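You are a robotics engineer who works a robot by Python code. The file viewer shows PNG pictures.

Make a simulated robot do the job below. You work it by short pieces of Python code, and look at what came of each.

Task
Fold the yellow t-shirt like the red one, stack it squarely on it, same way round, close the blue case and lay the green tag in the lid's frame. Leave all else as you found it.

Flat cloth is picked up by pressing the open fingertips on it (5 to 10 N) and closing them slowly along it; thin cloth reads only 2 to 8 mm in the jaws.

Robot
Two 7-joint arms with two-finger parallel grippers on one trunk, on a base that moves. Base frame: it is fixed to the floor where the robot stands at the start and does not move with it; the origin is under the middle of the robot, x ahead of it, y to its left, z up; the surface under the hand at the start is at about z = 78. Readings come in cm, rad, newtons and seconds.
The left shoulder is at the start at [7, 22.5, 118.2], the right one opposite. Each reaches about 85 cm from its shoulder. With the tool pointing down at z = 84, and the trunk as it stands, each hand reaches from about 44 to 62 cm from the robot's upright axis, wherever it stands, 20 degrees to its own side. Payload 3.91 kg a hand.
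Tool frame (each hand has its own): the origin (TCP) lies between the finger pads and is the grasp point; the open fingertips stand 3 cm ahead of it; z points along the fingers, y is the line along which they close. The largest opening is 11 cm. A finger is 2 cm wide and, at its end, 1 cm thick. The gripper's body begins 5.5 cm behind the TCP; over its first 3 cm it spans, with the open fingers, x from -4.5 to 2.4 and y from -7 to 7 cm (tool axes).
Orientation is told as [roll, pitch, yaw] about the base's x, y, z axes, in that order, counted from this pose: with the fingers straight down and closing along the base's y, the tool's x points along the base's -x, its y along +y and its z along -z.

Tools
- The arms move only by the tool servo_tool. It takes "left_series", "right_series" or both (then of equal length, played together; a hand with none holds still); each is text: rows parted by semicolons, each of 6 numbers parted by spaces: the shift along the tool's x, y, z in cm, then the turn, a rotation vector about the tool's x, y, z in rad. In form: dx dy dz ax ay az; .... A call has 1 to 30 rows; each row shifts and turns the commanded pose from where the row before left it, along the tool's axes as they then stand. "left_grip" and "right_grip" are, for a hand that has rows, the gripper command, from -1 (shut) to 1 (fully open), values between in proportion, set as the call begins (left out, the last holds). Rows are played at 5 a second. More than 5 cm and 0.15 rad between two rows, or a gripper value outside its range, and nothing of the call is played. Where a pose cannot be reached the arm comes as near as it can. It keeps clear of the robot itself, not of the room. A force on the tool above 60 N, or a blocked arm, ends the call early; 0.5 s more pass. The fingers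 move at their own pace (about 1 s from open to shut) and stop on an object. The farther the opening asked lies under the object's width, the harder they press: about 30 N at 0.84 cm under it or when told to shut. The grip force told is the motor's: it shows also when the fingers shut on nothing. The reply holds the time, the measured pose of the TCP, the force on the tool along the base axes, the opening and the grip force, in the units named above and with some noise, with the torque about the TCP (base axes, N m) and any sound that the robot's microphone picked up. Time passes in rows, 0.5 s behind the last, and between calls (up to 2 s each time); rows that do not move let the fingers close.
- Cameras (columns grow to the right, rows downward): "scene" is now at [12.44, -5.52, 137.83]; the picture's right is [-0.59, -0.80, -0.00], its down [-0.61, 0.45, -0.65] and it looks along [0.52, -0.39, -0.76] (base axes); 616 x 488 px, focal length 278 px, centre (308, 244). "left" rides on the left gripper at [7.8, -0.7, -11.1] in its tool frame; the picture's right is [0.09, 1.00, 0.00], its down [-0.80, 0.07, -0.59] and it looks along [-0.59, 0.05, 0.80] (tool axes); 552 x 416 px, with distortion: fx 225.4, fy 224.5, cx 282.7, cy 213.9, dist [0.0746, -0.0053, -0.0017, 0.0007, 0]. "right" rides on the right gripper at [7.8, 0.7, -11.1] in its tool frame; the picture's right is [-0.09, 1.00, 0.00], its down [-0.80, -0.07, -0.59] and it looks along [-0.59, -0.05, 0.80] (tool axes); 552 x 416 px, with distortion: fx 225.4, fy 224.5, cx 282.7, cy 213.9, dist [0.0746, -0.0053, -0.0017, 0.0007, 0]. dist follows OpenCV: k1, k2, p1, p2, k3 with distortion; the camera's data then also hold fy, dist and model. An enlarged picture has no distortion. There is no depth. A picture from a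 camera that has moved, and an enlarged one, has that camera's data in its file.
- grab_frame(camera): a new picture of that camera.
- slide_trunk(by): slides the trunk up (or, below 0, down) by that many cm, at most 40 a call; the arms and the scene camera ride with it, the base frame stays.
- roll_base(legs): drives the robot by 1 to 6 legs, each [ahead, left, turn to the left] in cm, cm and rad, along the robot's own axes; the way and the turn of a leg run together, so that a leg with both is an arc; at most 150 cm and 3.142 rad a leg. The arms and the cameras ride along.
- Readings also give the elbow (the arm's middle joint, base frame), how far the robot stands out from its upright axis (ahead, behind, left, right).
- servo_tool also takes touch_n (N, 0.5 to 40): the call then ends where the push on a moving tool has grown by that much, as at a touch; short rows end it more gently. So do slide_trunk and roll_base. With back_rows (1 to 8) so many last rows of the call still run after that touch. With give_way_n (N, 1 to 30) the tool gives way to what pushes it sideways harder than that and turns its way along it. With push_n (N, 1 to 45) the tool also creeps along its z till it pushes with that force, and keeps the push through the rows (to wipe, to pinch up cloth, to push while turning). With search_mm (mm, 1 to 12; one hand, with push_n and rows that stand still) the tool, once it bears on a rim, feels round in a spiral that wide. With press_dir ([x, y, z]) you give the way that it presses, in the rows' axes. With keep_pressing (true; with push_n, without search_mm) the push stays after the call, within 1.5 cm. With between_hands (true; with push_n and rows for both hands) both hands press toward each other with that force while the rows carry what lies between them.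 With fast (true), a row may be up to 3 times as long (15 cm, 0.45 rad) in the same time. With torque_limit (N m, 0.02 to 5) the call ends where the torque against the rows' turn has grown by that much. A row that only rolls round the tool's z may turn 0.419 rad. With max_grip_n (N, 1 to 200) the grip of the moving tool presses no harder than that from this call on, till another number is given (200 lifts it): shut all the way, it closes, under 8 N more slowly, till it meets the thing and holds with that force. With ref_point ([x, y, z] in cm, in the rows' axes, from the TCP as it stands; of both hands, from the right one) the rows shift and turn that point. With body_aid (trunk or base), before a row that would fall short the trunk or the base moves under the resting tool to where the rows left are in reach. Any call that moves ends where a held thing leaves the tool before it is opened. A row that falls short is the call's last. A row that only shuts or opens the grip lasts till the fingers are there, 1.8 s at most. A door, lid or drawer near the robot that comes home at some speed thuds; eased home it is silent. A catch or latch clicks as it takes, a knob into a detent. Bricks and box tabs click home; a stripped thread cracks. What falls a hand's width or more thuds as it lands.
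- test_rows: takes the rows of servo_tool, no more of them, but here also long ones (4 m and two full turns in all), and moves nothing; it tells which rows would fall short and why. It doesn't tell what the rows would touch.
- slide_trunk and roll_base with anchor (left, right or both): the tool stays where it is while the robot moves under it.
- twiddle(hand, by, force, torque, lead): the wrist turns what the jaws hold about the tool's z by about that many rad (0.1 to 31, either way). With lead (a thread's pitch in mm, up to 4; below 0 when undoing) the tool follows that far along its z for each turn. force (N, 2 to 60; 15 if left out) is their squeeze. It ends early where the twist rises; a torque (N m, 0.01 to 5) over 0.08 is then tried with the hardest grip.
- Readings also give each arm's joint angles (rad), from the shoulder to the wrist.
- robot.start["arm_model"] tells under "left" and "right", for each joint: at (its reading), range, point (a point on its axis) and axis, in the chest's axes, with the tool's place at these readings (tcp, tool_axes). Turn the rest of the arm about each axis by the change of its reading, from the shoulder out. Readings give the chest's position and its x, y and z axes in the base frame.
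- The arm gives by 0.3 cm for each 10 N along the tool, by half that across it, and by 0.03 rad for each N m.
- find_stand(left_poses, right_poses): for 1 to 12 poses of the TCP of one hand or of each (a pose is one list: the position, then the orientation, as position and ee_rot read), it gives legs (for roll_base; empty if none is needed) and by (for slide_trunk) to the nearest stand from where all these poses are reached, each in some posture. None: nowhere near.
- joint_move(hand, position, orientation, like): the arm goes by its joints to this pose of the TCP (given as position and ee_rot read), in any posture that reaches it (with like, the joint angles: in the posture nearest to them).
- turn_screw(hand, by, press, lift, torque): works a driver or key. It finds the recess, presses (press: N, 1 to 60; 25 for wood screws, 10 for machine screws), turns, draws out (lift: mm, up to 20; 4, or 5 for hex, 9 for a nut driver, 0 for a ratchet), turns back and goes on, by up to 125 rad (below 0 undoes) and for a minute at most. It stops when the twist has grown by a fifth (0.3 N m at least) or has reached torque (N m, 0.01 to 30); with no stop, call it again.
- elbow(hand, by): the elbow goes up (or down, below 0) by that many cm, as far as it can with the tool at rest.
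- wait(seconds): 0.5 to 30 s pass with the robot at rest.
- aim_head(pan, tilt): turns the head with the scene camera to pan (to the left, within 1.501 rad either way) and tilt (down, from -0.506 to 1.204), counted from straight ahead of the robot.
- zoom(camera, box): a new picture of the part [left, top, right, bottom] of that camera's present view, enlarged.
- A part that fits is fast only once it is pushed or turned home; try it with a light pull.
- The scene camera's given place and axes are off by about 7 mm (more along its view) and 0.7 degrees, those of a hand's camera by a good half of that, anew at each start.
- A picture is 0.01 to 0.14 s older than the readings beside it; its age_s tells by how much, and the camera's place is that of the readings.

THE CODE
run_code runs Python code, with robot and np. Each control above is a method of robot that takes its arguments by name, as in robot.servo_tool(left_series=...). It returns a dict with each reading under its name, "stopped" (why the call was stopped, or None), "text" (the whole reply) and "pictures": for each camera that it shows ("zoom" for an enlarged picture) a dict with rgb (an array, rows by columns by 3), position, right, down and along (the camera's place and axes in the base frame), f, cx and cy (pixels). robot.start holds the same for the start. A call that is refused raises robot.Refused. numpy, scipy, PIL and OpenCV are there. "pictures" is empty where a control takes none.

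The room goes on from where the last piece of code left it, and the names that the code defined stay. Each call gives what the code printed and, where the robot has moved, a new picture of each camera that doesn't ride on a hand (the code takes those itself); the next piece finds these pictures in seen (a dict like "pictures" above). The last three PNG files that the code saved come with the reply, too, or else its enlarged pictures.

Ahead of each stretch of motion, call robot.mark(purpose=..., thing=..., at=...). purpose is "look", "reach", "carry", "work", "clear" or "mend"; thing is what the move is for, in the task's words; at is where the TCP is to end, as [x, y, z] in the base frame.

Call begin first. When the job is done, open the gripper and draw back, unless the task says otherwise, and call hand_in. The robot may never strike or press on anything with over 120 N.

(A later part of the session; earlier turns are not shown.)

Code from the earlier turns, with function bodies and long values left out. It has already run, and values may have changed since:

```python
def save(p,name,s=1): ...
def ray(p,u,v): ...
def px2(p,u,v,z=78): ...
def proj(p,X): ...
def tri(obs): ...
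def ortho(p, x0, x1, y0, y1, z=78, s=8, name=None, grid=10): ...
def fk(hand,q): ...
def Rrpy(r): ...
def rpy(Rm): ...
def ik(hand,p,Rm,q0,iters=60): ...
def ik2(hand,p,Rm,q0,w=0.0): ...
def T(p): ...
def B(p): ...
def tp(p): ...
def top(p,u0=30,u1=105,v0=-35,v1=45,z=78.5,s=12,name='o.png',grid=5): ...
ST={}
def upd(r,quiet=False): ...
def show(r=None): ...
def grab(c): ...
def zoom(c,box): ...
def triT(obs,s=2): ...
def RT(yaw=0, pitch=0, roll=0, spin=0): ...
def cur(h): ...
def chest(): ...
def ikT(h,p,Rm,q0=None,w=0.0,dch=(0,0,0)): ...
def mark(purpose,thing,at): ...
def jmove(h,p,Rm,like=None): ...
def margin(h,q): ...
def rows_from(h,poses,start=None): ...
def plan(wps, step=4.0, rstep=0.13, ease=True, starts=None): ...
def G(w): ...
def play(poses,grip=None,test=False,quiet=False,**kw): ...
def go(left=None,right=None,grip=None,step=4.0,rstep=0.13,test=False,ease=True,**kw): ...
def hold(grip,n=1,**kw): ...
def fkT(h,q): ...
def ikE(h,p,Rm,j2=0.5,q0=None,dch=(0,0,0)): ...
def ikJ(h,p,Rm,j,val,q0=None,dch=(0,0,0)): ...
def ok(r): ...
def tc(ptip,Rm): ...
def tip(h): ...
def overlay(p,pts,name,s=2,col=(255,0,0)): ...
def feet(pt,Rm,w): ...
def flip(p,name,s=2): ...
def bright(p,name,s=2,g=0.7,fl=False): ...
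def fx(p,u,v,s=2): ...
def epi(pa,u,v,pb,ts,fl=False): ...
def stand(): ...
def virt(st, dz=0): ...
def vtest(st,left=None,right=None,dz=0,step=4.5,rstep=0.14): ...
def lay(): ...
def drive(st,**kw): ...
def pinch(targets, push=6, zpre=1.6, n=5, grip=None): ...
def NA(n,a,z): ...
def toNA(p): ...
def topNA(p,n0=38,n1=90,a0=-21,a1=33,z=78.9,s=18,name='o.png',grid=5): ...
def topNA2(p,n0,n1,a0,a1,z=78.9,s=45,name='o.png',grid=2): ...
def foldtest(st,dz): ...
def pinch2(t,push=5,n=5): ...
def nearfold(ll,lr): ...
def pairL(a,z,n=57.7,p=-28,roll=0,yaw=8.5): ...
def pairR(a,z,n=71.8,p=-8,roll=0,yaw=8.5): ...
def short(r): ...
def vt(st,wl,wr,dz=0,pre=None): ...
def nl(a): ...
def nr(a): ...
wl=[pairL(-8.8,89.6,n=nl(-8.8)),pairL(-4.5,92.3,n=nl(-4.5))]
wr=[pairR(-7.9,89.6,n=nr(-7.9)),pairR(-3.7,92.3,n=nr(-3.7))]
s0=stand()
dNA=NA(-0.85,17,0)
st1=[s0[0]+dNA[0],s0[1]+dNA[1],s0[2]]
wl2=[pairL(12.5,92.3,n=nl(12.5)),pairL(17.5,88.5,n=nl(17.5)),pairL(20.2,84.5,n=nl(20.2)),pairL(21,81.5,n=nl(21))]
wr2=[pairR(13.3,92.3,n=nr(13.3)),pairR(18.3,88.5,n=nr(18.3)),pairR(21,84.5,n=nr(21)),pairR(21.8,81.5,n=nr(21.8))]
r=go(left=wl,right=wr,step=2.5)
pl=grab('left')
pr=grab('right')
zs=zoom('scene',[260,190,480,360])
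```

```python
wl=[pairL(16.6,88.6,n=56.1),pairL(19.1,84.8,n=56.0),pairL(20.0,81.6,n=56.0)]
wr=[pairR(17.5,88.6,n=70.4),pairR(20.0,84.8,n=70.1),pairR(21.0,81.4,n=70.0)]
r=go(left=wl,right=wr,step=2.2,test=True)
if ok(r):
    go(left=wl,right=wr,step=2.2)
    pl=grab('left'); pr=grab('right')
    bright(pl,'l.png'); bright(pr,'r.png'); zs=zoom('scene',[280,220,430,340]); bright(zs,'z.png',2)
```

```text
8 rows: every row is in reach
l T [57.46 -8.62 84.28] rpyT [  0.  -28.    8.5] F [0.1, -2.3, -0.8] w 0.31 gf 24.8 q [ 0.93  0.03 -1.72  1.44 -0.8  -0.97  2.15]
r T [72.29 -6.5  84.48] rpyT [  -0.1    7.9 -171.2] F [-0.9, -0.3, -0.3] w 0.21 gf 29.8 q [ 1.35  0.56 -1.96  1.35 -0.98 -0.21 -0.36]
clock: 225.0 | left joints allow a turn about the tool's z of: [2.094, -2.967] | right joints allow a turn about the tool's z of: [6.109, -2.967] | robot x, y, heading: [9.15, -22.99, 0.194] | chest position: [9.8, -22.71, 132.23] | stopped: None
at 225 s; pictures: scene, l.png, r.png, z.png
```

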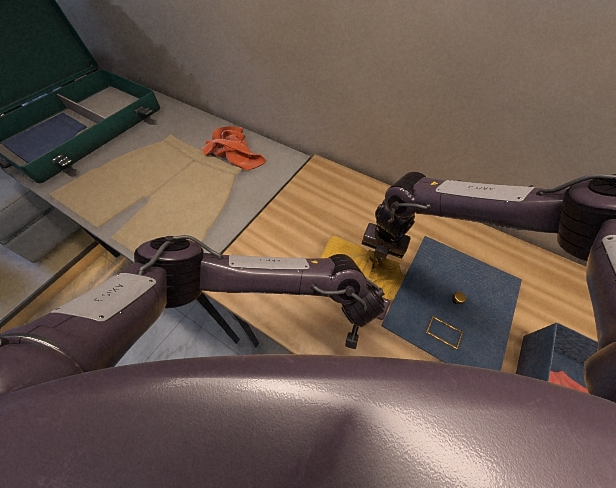

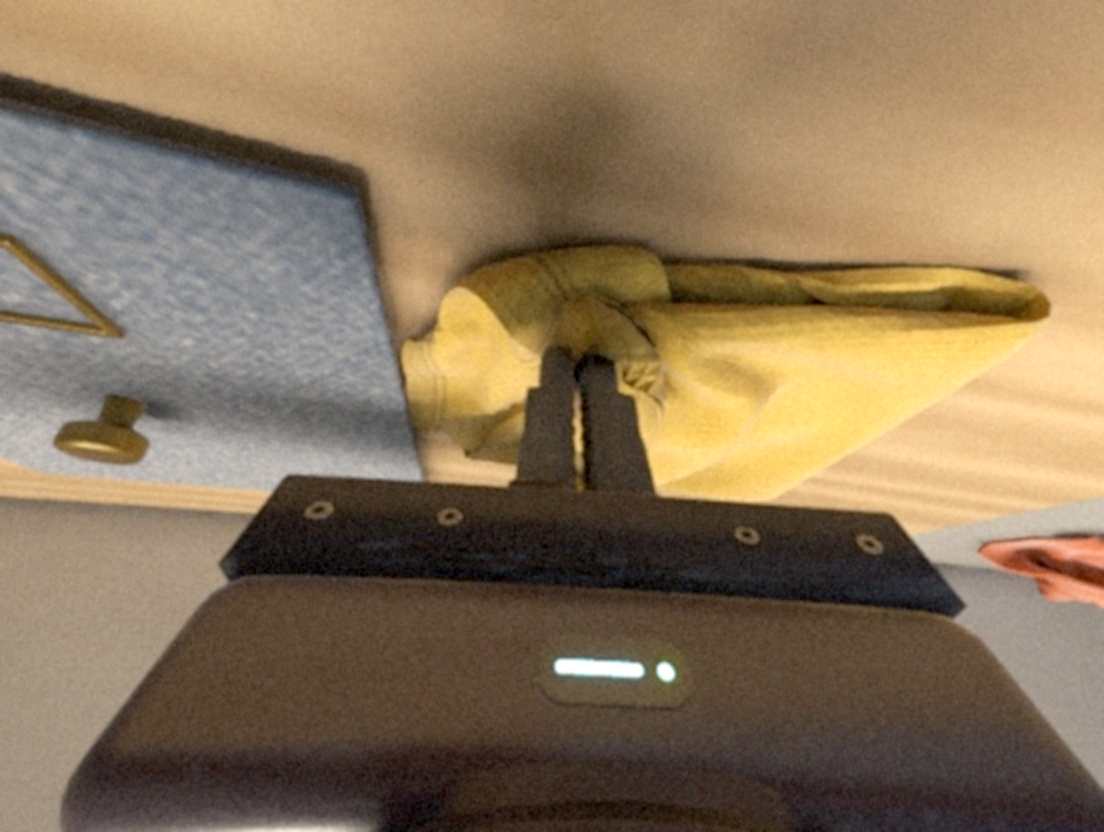

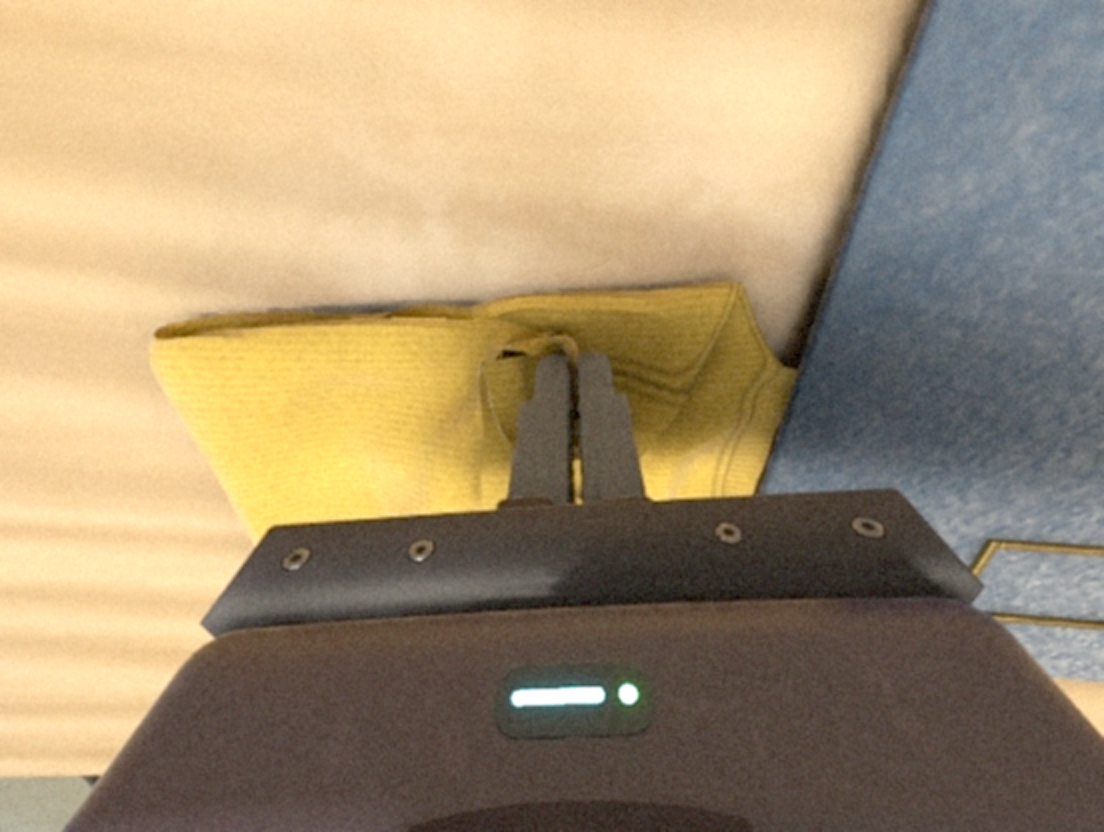

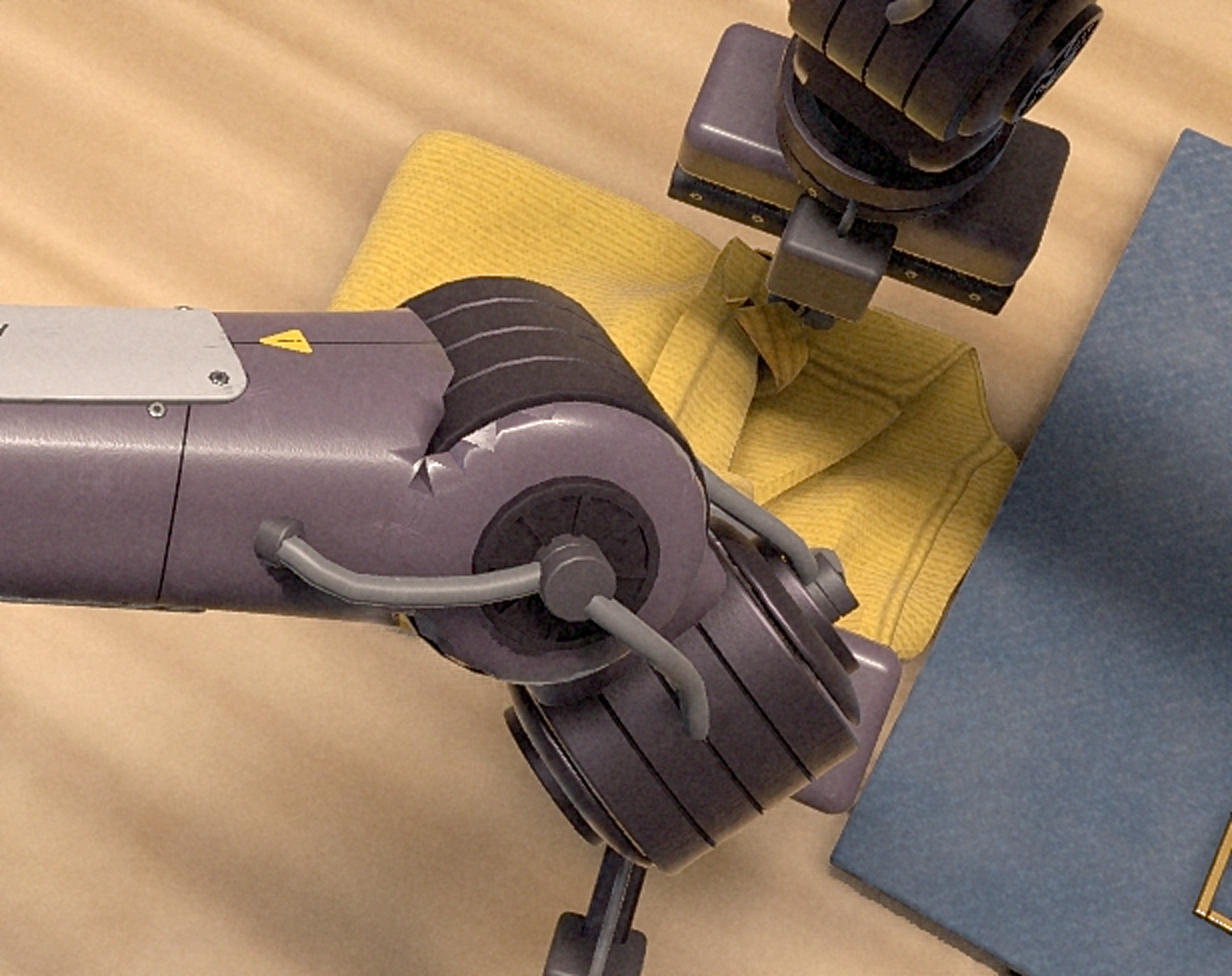

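```python
zr=zoom('right',[215,140,335,260]); bright(zr,'zr.png',s=2)
zl=zoom('left',[240,110,380,250]); bright(zl,'zl.png',s=2)
print('near fold', toNA(T(px2(pl,1049/2,305/2,79.4))))
print('far fold', toNA(T(px2(pr,152/2,340/2,79.4))),(lambda x:(toNA(x[0]),x[1]))(triT([(pr,155,335),(zs,425,132)])))
print('lip corner',(lambda x:(toNA(x[0]),x[1]))(triT([(pr,484,362),(zs,735,238)])))
topNA(zs,48,80,-3,33,80.2,26,'ts.png')
```

```text
near fold [54.41  4.38 79.4 ]
far fold [72.24  5.22 79.4 ] (array([72.62,  5.97, 80.12]), [0.13, 0.13])
lip corner (array([70.9 , 18.  , 82.16]), [0.13, 0.13])
at 225 s; pictures: zr.png, zl.png, ts.png
```

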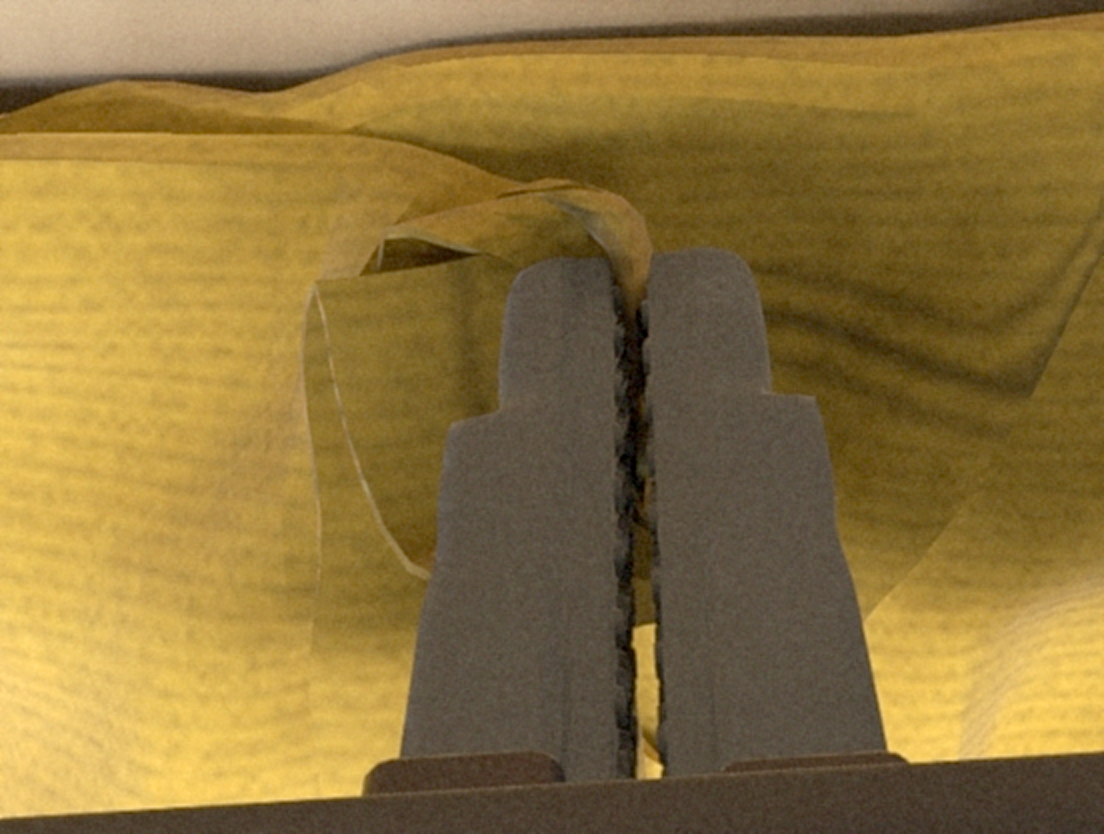

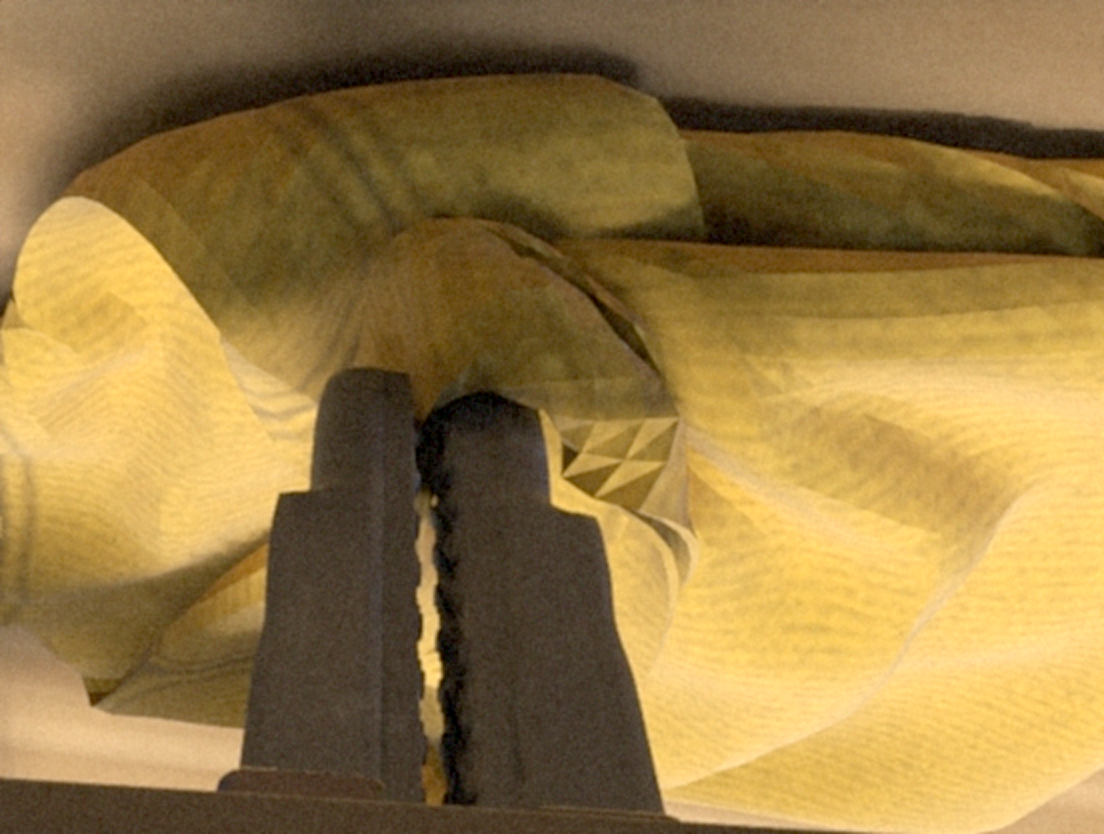

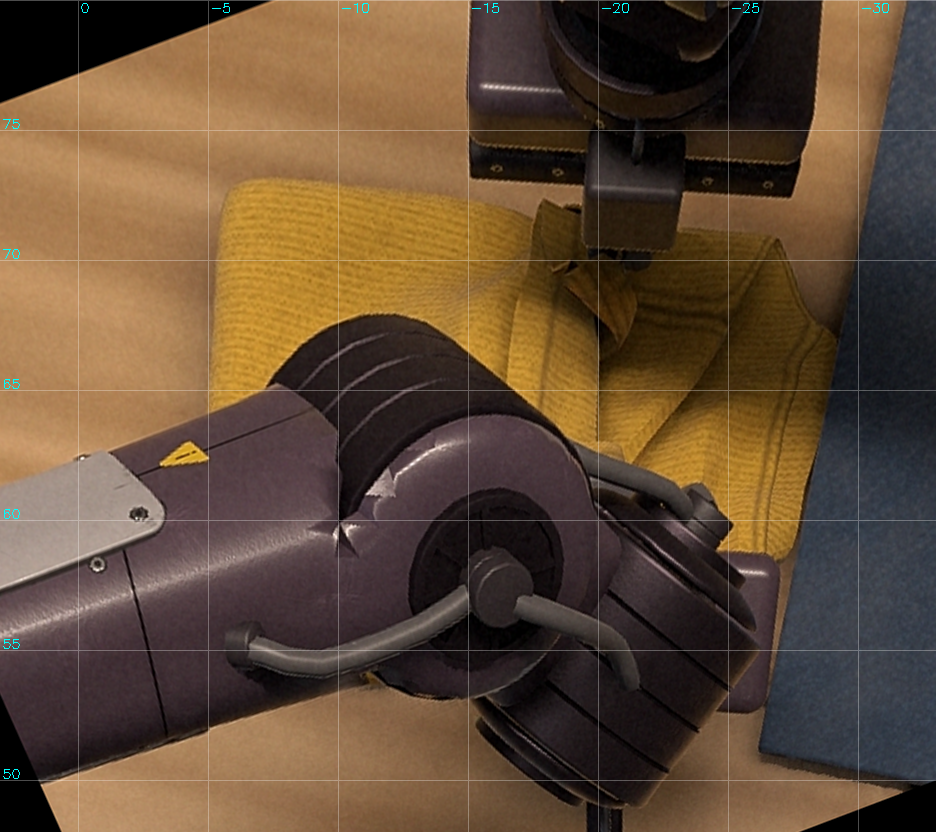

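```python
wl=[pairL(21.5,81.2,n=56.0),pairL(24.5,81.1,n=55.9),pairL(26.0,82.2,n=55.9),pairL(25.5,85.5,n=55.9)]
wr=[pairR(22.5,80.7,n=69.9),pairR(25.5,80.4,n=69.8),pairR(27.0,81.6,n=69.8),pairR(26.5,85.5,n=69.8)]
r=go(left=wl,right=wr,step=1.3,test=True)
if ok(r):
    mark('work','yellow t-shirt',wl[-1][0])
    hold({'left':1.8,'right':1.8},1)
    go(left=wl,right=wr,step=1.3)
    pl=grab('left'); pr=grab('right')
    bright(pl,'l.png'); bright(pr,'r.png'); zs=zoom('scene',[280,220,430,340]); bright(zs,'z.png',2)
```

```text
10 rows: every row is in reach
l T [57.45 -8.64 84.3 ] rpyT [ -0.  -27.9   8.5] F [-0.1, -2.3, -0.8] w 1.82 gf 0.1 q [ 0.93  0.03 -1.72  1.44 -0.8  -0.97  2.15]
r T [72.35 -6.54 84.42] rpyT [  -0.2    7.8 -171.7] F [-1.6, 0.0, 2.3] w 1.82 gf 0.0 q [ 1.35  0.56 -1.96  1.34 -0.98 -0.21 -0.36]
clock: 225.8 | left joints allow a turn about the tool's z of: [2.094, -2.967] | right joints allow a turn about the tool's z of: [6.109, -2.967] | robot x, y, heading: [9.15, -22.99, 0.194] | chest position: [9.8, -22.73, 132.23] | stopped: None
l T [ 58.5  -14.03  88.18] rpyT [ -0.  -27.9   8.5] F [-0.5, -2.3, -0.4] w 1.82 gf 0.0 q [ 0.86 -0.12 -1.58  1.38 -0.97 -1.08  2.2 ]
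r T [ 73.29 -12.04  88.56] rpyT [   0.3    8.  -171.1] F [-1.6, -0.1, 0.0] w 1.82 gf 0.0 q [ 1.45  0.76 -1.98  1.55 -1.03 -0.21 -0.38]
clock: 228.4 | left joints allow a turn about the tool's z of: [1.745, -2.618] | right joints allow a turn about the tool's z of: [3.665, -2.793] | robot x, y, heading: [9.15, -22.99, 0.194] | chest position: [9.8, -22.78, 132.24] | stopped: None
at 228 s; pictures: scene, l.png, r.png, z.png
```

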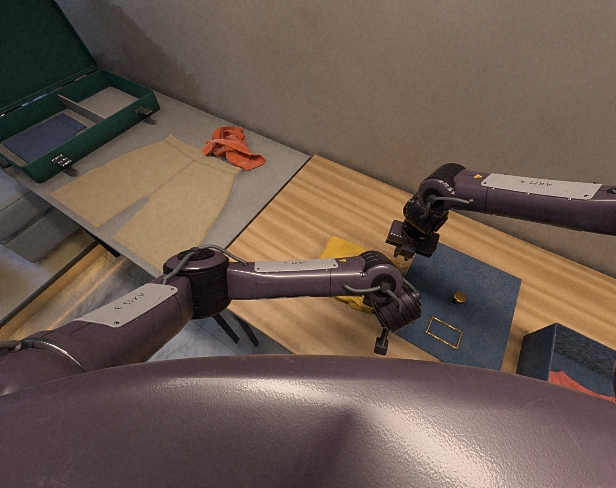

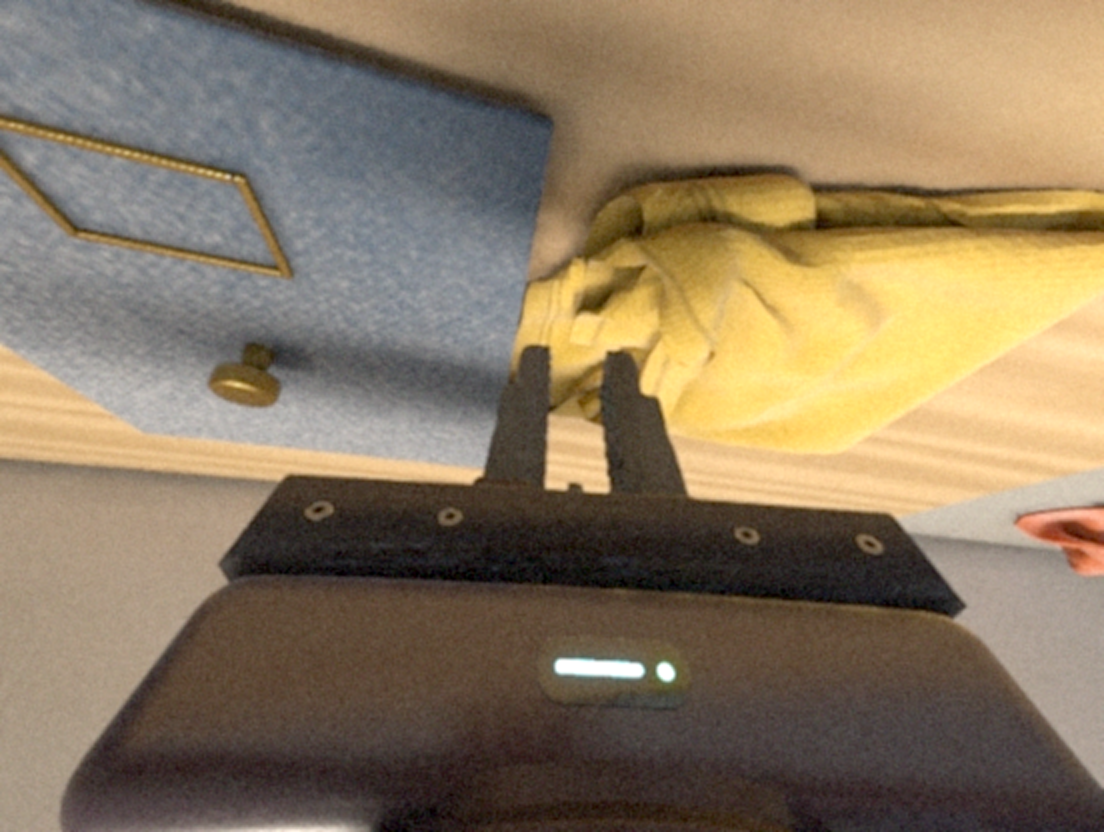

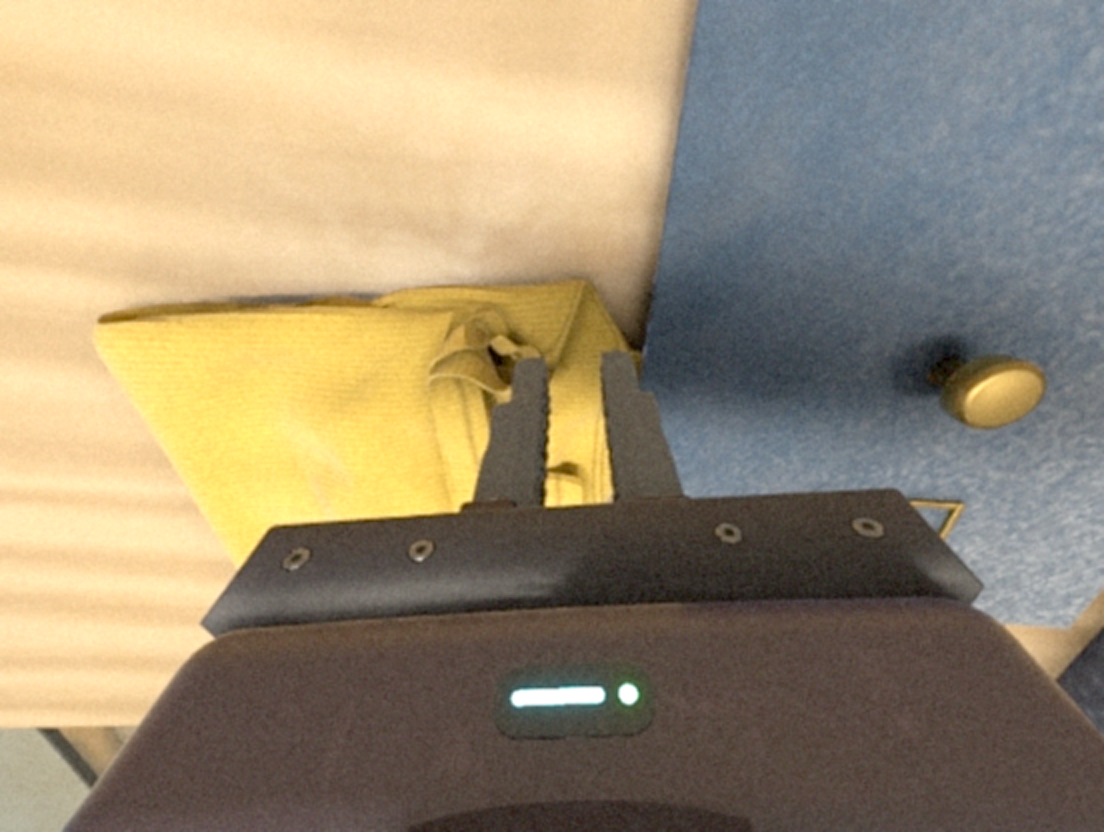

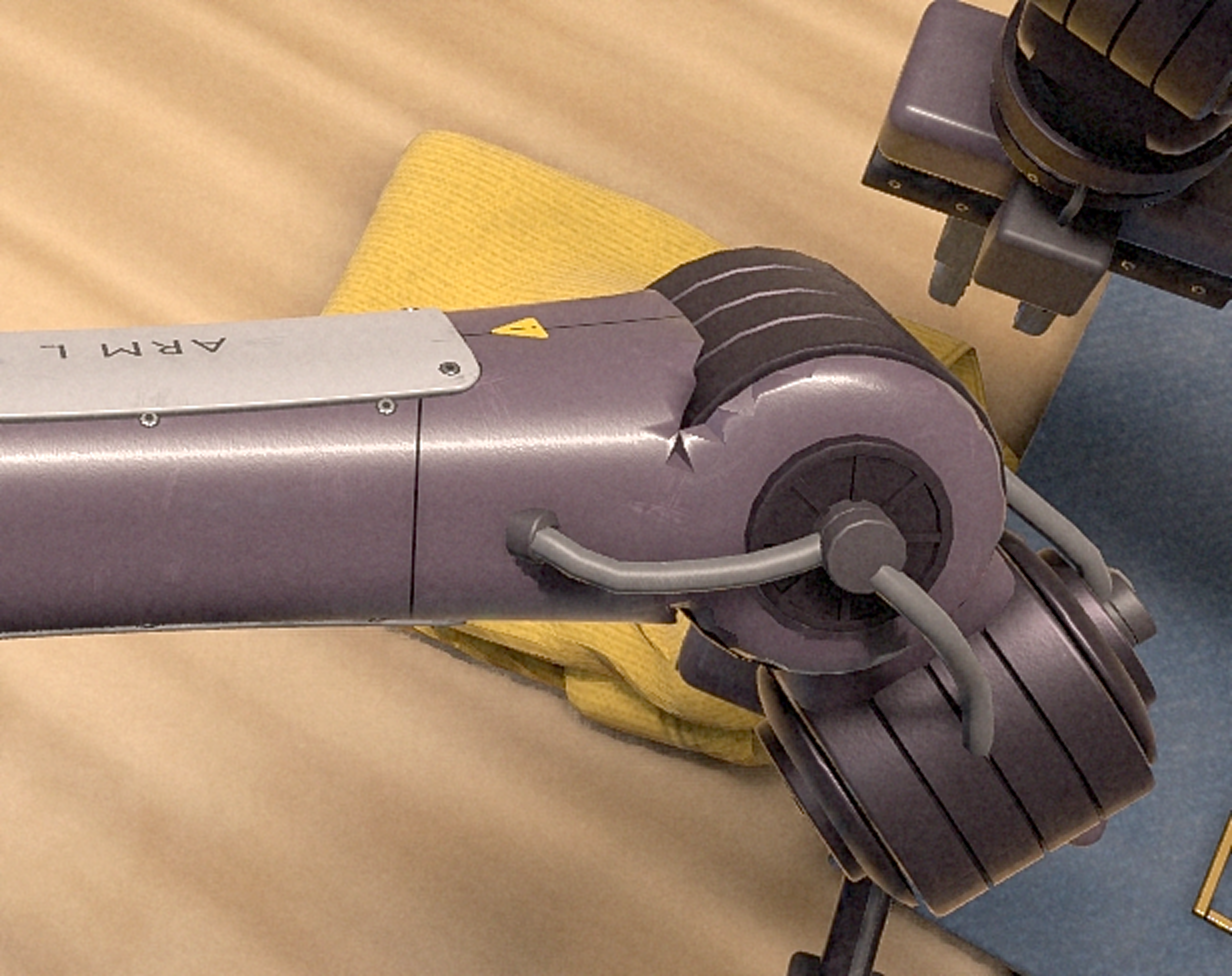

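```python
import itertools
for pL,pR in [(-28,-8),(-20,0),(-15,0),(-20,-4),(-12,4),(-10,0)]:
    wl=[pairL(15,88,n=56.5,p=(pL-28)/2),pairL(6.0,85,n=57,p=pL),pairL(6.0,78.8,n=57,p=pL)]
    wr=[pairR(15,88,n=69.9,p=(pR-8)/2),pairR(6.8,85,n=69.9,p=pR),pairR(6.8,78.6,n=69.9,p=pR)]
    print(pL,pR,end=' '); r=go(left=wl,right=wr,test=True)
print(robot.start['arm_model']['left'])
```

```text
-28 -8 8 rows: every row is in reach
-20 0 8 rows: every row is in reach
-15 0 8 rows: every row is in reach
-20 -4 8 rows: every row is in reach
-12 4 8 rows: every row is in reach
-10 0 8 rows: every row is in reach
{'at': [2.66704, -0.07714, -2.22337, 1.92073, -0.48049, 0.80093, -2.62445], 'range': [[-1.15192, 2.96706], [-0.40143, 2.56563], [-2.56563, 2.56563], [0.03491, 2.51327], [-1.46608, 1.46608], [-2.00713, 2.00713], [-3.00197, 3.00197]], 'point': [[6.66, 15.78, 0.0], [6.66, 22.78, -0.01], [10.74, 22.1, 7.98], [21.28, 18.94, 25.98], [31.79, -2.24, 9.95], [36.49, -4.93, 4.76], [36.52, -4.95, -0.74]], 'axis': [[0.0, -1.0, 0.0023], [-0.8908, 0.0011, 0.4543], [-0.453, 0.075, -0.8884], [0.7291, 0.6046, -0.3207], [-0.6014, 0.3423, -0.7219], [0.4955, 0.8686, -0.001], [-0.0044, 0.0036, 1.0]], 'slides': [False, False, False, False, False, False, False], 'tcp': [36.58, -5.0, -14.24], 'tool_axes': [[-1.0, 0.0014, -0.0044], [0.0014, 1.0, -0.0036], [0.0044, -0.0036, -1.0]]}
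at 228 s; pictures: scene
```

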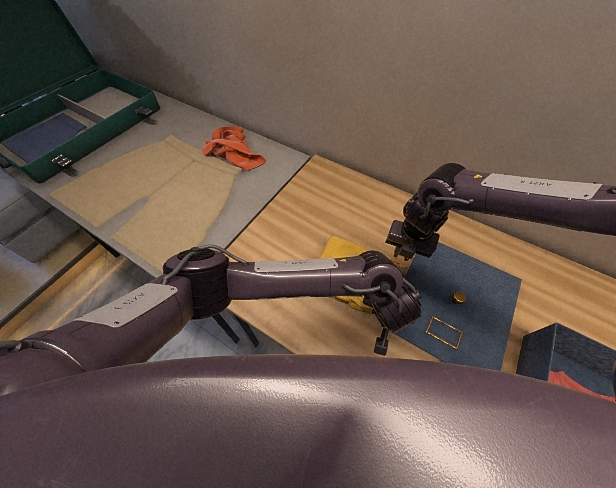

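```python
def pair(c,psi,d=6.45,pL=-8,pR=2,roll=0):
    e=np.array([np.cos(np.radians(psi)),np.sin(np.radians(psi)),0]); c=np.asarray(c,float)
    return tc(c-d*e,RT(psi,pL,roll,0)),tc(c+d*e,RT(psi,pR,roll,180))
def seqtest(seq):
    # seq: list of (stand, dz, (wl,wr))
    wl=[virt(st,dz)(w[0]) for st,dz,w in seq]; wr=[virt(st,dz)(w[1]) for st,dz,w in seq]
    r=robot.test_rows(left_series=rows_from('left',wl),right_series=rows_from('right',wr)); return r
s0=stand()
for su,dz in [(10,0),(10,10),(12,5),(7,0),(7,10)]:
    s1=[su,-62.3,0]
    seq=[(s0,0,pair(NA(63.45,15,88),8.5,pL=-20,pR=-4)),(s0,0,pair(NA(63.45,6.4,85),8.5)),(s0,0,pair(NA(63.45,6.4,78.6),8.5)),
         (s0,0,pair(NA(63.3,10,90),8.5)),(s0,0,pair(NA(63,17,102),8.5)),
         (s0,dz/2,pair(NA(63,22,109),-10)),(s0,dz,pair(NA(63,26,115),-30)),(s0,dz,pair([s0[0]+55*np.cos(np.radians(s0[2])),s0[1]+55*np.sin(np.radians(s0[2])),115],s0[2]-90,pL=-6,pR=6)),
         (s1,dz,pair([68,-62.3,115],-90,pL=-6,pR=6)),(s1,dz,pair([68.5,-62.3,103],-90,pL=-6,pR=6)),(s1,dz,pair([60,-62.3,94],-90,pL=-6,pR=6)),(s1,dz,pair([53,-62.3,86],-90,pL=-6,pR=6)),(s1,dz,pair([49,-62.3,82.5],-90,pL=-6,pR=6)),(s1,dz,pair([46,-62.3,84],-90,pL=-6,pR=6))]
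    r=seqtest(seq); print(su,dz,r['text'][:900],'\n')
```

```text
10 0 every row is in reach 

10 10 every row is in reach 

12 5 every row is in reach 

7 0 every row is in reach 

7 10 every row is in reach
at 228 s; pictures: scene
```

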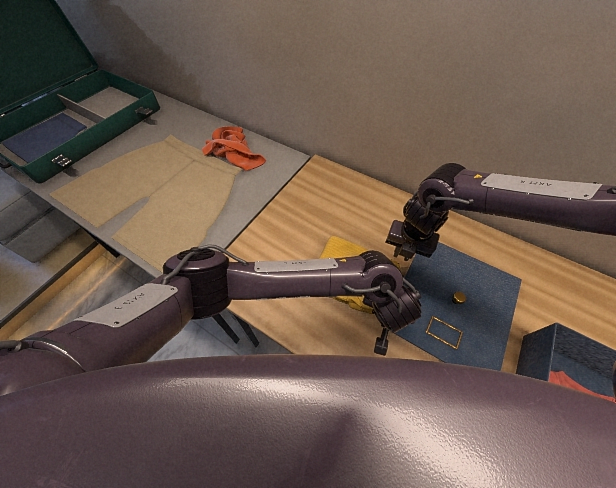

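```python
RgL=RT(8.5,-8,-8,0); RgR=RT(8.5,2,-8,180)
wl=[pairL(15,87,n=56.5,p=-18,roll=-3),tc(NA(57.0,6.0,83.5),RgL)]
wr=[pairR(16,87,n=69.9,p=-3,roll=-3),tc(NA(69.9,6.9,83.5),RgR)]
r=go(left=wl,right=wr,test=True)
if ok(r):
    mark('reach','yellow t-shirt',NA(57,6,81.7))
    go(left=wl,right=wr,grip={'left':4.4,'right':4.4})
    pl=grab('left'); pr=grab('right')
    gL=NA(57.0,6.0,78.7); gR=NA(69.9,6.9,78.7)
    overlay(pl,feet(gL,RgL,4.4),'ol.png'); overlay(pr,feet(gR,RgR,4.4),'or.png')
    zs=zoom('scene',[280,220,430,340]); bright(zs,'z.png',2)
```

```text
7 rows: every row is in reach
l T [56.5   5.83 86.39] rpyT [-8.3 -8.2  8.8] F [1.0, -2.0, 0.9] w 4.42 gf 0.0 q [ 0.9   0.29 -1.29  1.36 -1.23 -0.57  1.96]
r T [70.    7.93 86.34] rpyT [   8.    -1.8 -171.8] F [-0.2, -1.2, 1.5] w 4.42 gf 0.0 q [ 1.28 -0.3  -2.48  0.26 -1.15  0.65 -0.35]
clock: 231.0 | left joints allow a turn about the tool's z of: [5.76, -1.92] | right joints allow a turn about the tool's z of: [0.524, -2.793] | robot x, y, heading: [9.15, -22.99, 0.194] | chest position: [9.83, -22.47, 132.33] | stopped: None
at 231 s; pictures: scene, ol.png, or.png, z.png
```

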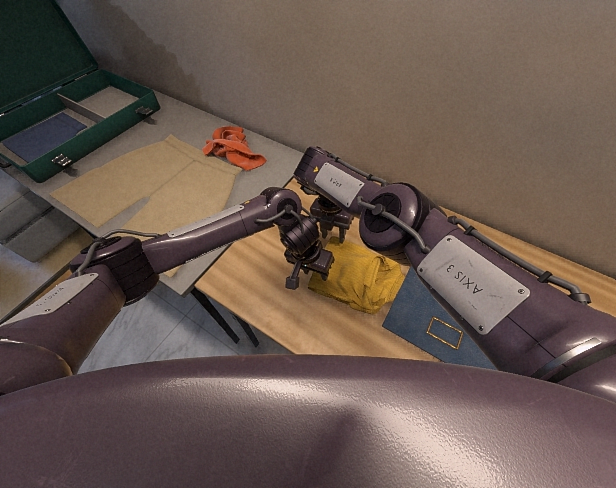

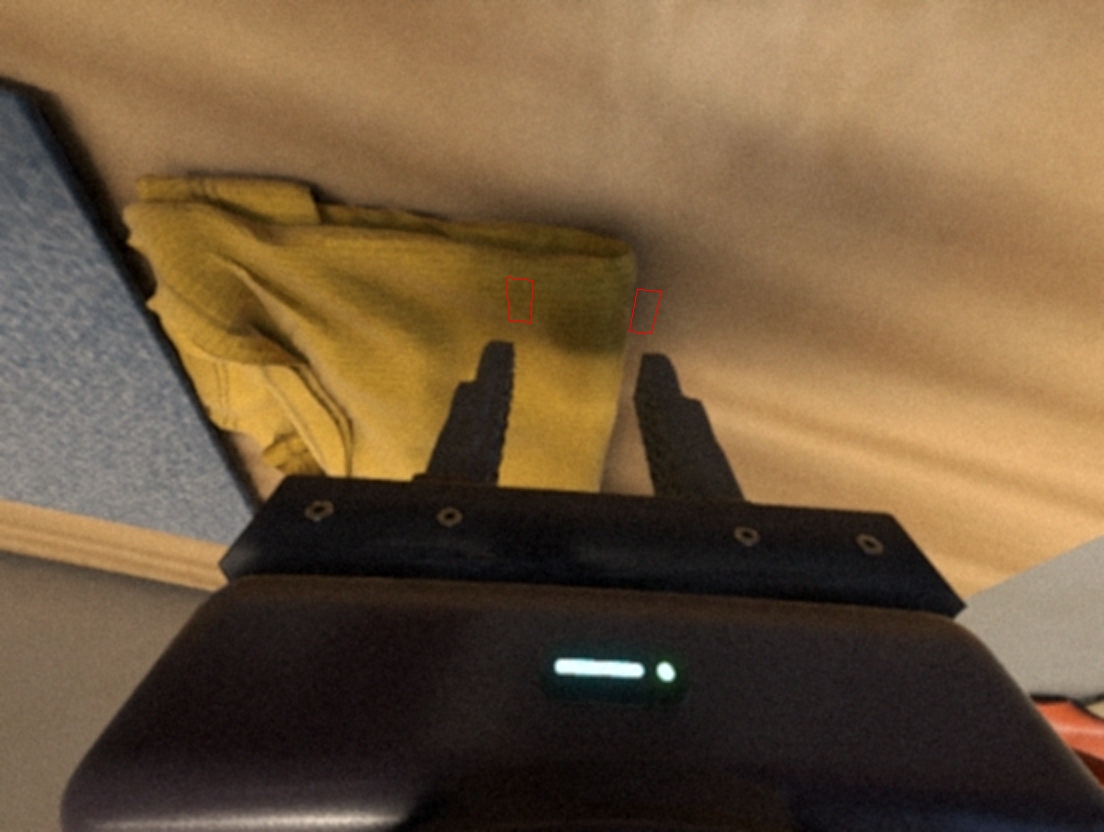

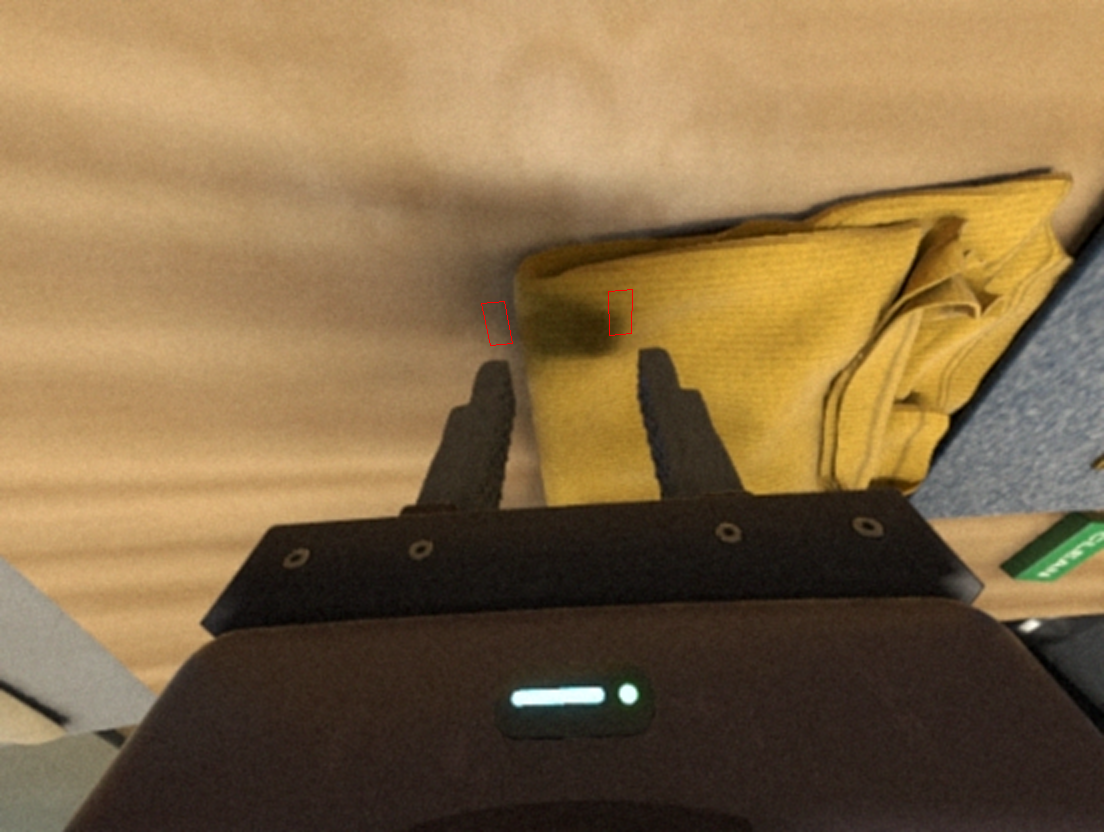

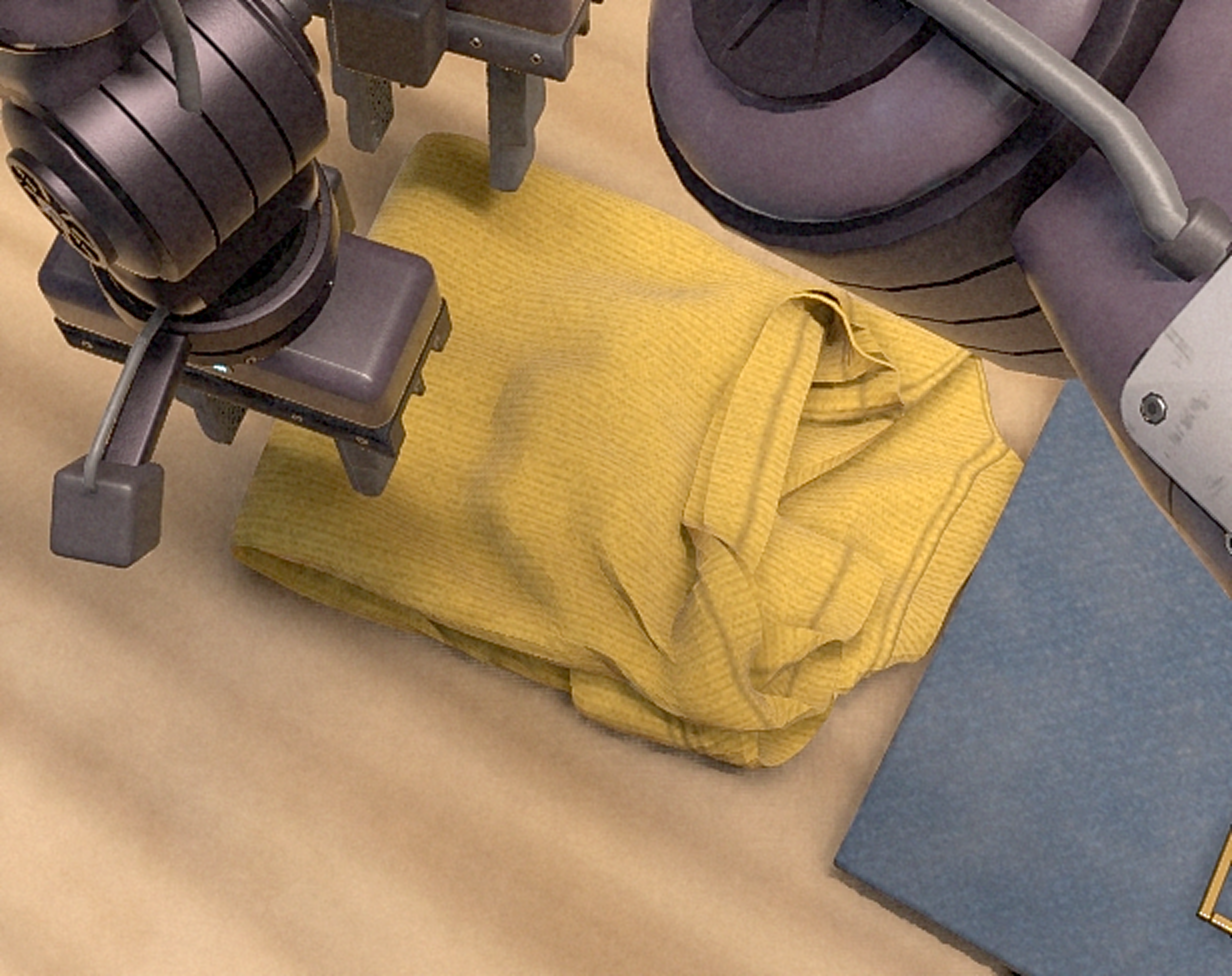

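```python
print(ST['right_elbow'] if 'right_elbow' in ST else [k for k in ST])
gL=NA(57.0,5.85,78.8); gR=NA(69.8,6.95,78.7)
r=go(left=[tc(gL-[0,0,0.2],RgL)],right=[tc(gR-[0,0,0.2],RgR)],step=1.2,test=True)
if ok(r):
    pinch2({'left':(gL,RgL),'right':(gR,RgR)},push=6)
    pl=grab('left'); pr=grab('right')
    bright(pl,'l.png'); bright(pr,'r.png'); zs=zoom('scene',[280,220,430,340]); bright(zs,'z.png',2)
```

```text
[44.6, -28.19, 122.7]
6 rows: right hand would fall short: row 2, 3, 4, 5 (row 2: joint 3 at its end (1 is at the shoulder); short by 0.3 cm and 0.0 rad; another posture of the arm reaches the last pose; with body_aid the robot looks for a place from which the rows are in reach)
at 231 s; pictures: scene
```

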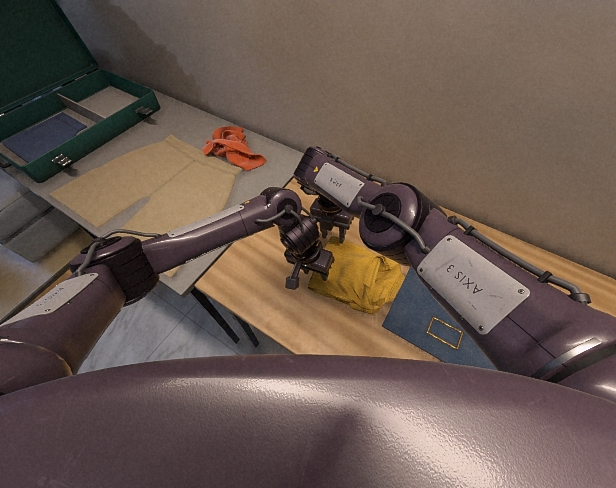

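```python
for pL,pR,rR in [(-12,-4,-8),(-12,-6,-8),(-14,-8,-8),(-10,-2,-4),(-12,-4,-5)]:
    a=RT(8.5,pL,-8,0); b=RT(8.5,pR,rR,180)
    print(pL,pR,rR,end=' '); r=go(left=[tc(gL+[0,0,0.4],a),tc(gL-[0,0,0.8],a)],right=[tc(gR+[0,0,0.4],b),tc(gR-[0,0,0.8],b)],step=1.2,test=True)
```

```text
-12 -4 -8 6 rows: every row is in reach
-12 -6 -8 6 rows: every row is in reach
-14 -8 -8 6 rows: every row is in reach
-10 -2 -4 6 rows: every row is in reach
-12 -4 -5 6 rows: every row is in reach
at 231 s; pictures: scene
```

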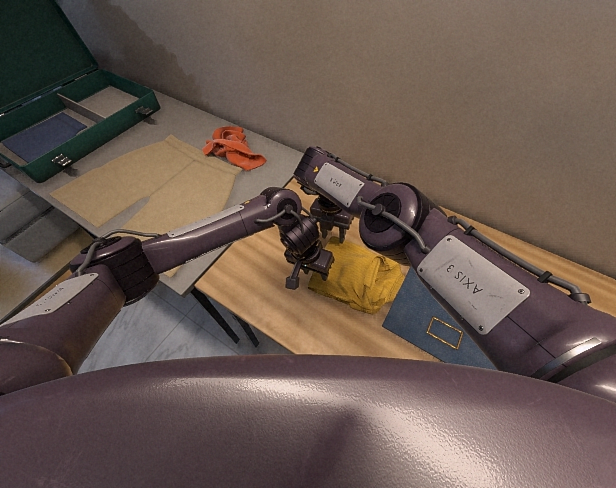

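```python
RgL=RT(8.5,-11,-8,0); RgR=RT(8.5,-4,-8,180)
pinch2({'left':(gL,RgL),'right':(gR,RgR)},push=6)
pl=grab('left'); pr=grab('right')
bright(pl,'l.png'); bright(pr,'r.png'); zs=zoom('scene',[280,220,430,340]); bright(zs,'z.png',2)
```

```text
down {'left': (array([57.12,  5.92, 78.84]), [1.4, -1.7, 1.1]), 'right': (array([69.82,  6.99, 78.78]), [-0.5, -1.0, 1.3])}
l T [56.63  5.89 81.91] rpyT [ -8.  -11.1   8.1] F [1.4, -2.1, 6.8] w 0.73 gf 29.6 q [ 0.85  0.29 -1.35  1.29 -1.04 -0.58  1.81]
r T [69.53  7.37 81.74] rpyT [   7.8    3.8 -171.6] F [-1.7, 0.1, 5.8] w 0.73 gf 24.7 q [ 1.21 -0.28 -2.4   0.3  -1.07  0.41 -0.3 ]
clock: 235.6 | left joints allow a turn about the tool's z of: [5.585, -2.793] | right joints allow a turn about the tool's z of: [0.349, -2.793] | robot x, y, heading: [9.15, -22.99, 0.194] | chest position: [9.65, -22.49, 132.22] | stopped: None
tips {'left': array([57.21,  5.97, 79.  ]), 'right': array([69.78,  7.05, 78.77])}
at 236 s; pictures: scene, l.png, r.png, z.png
```

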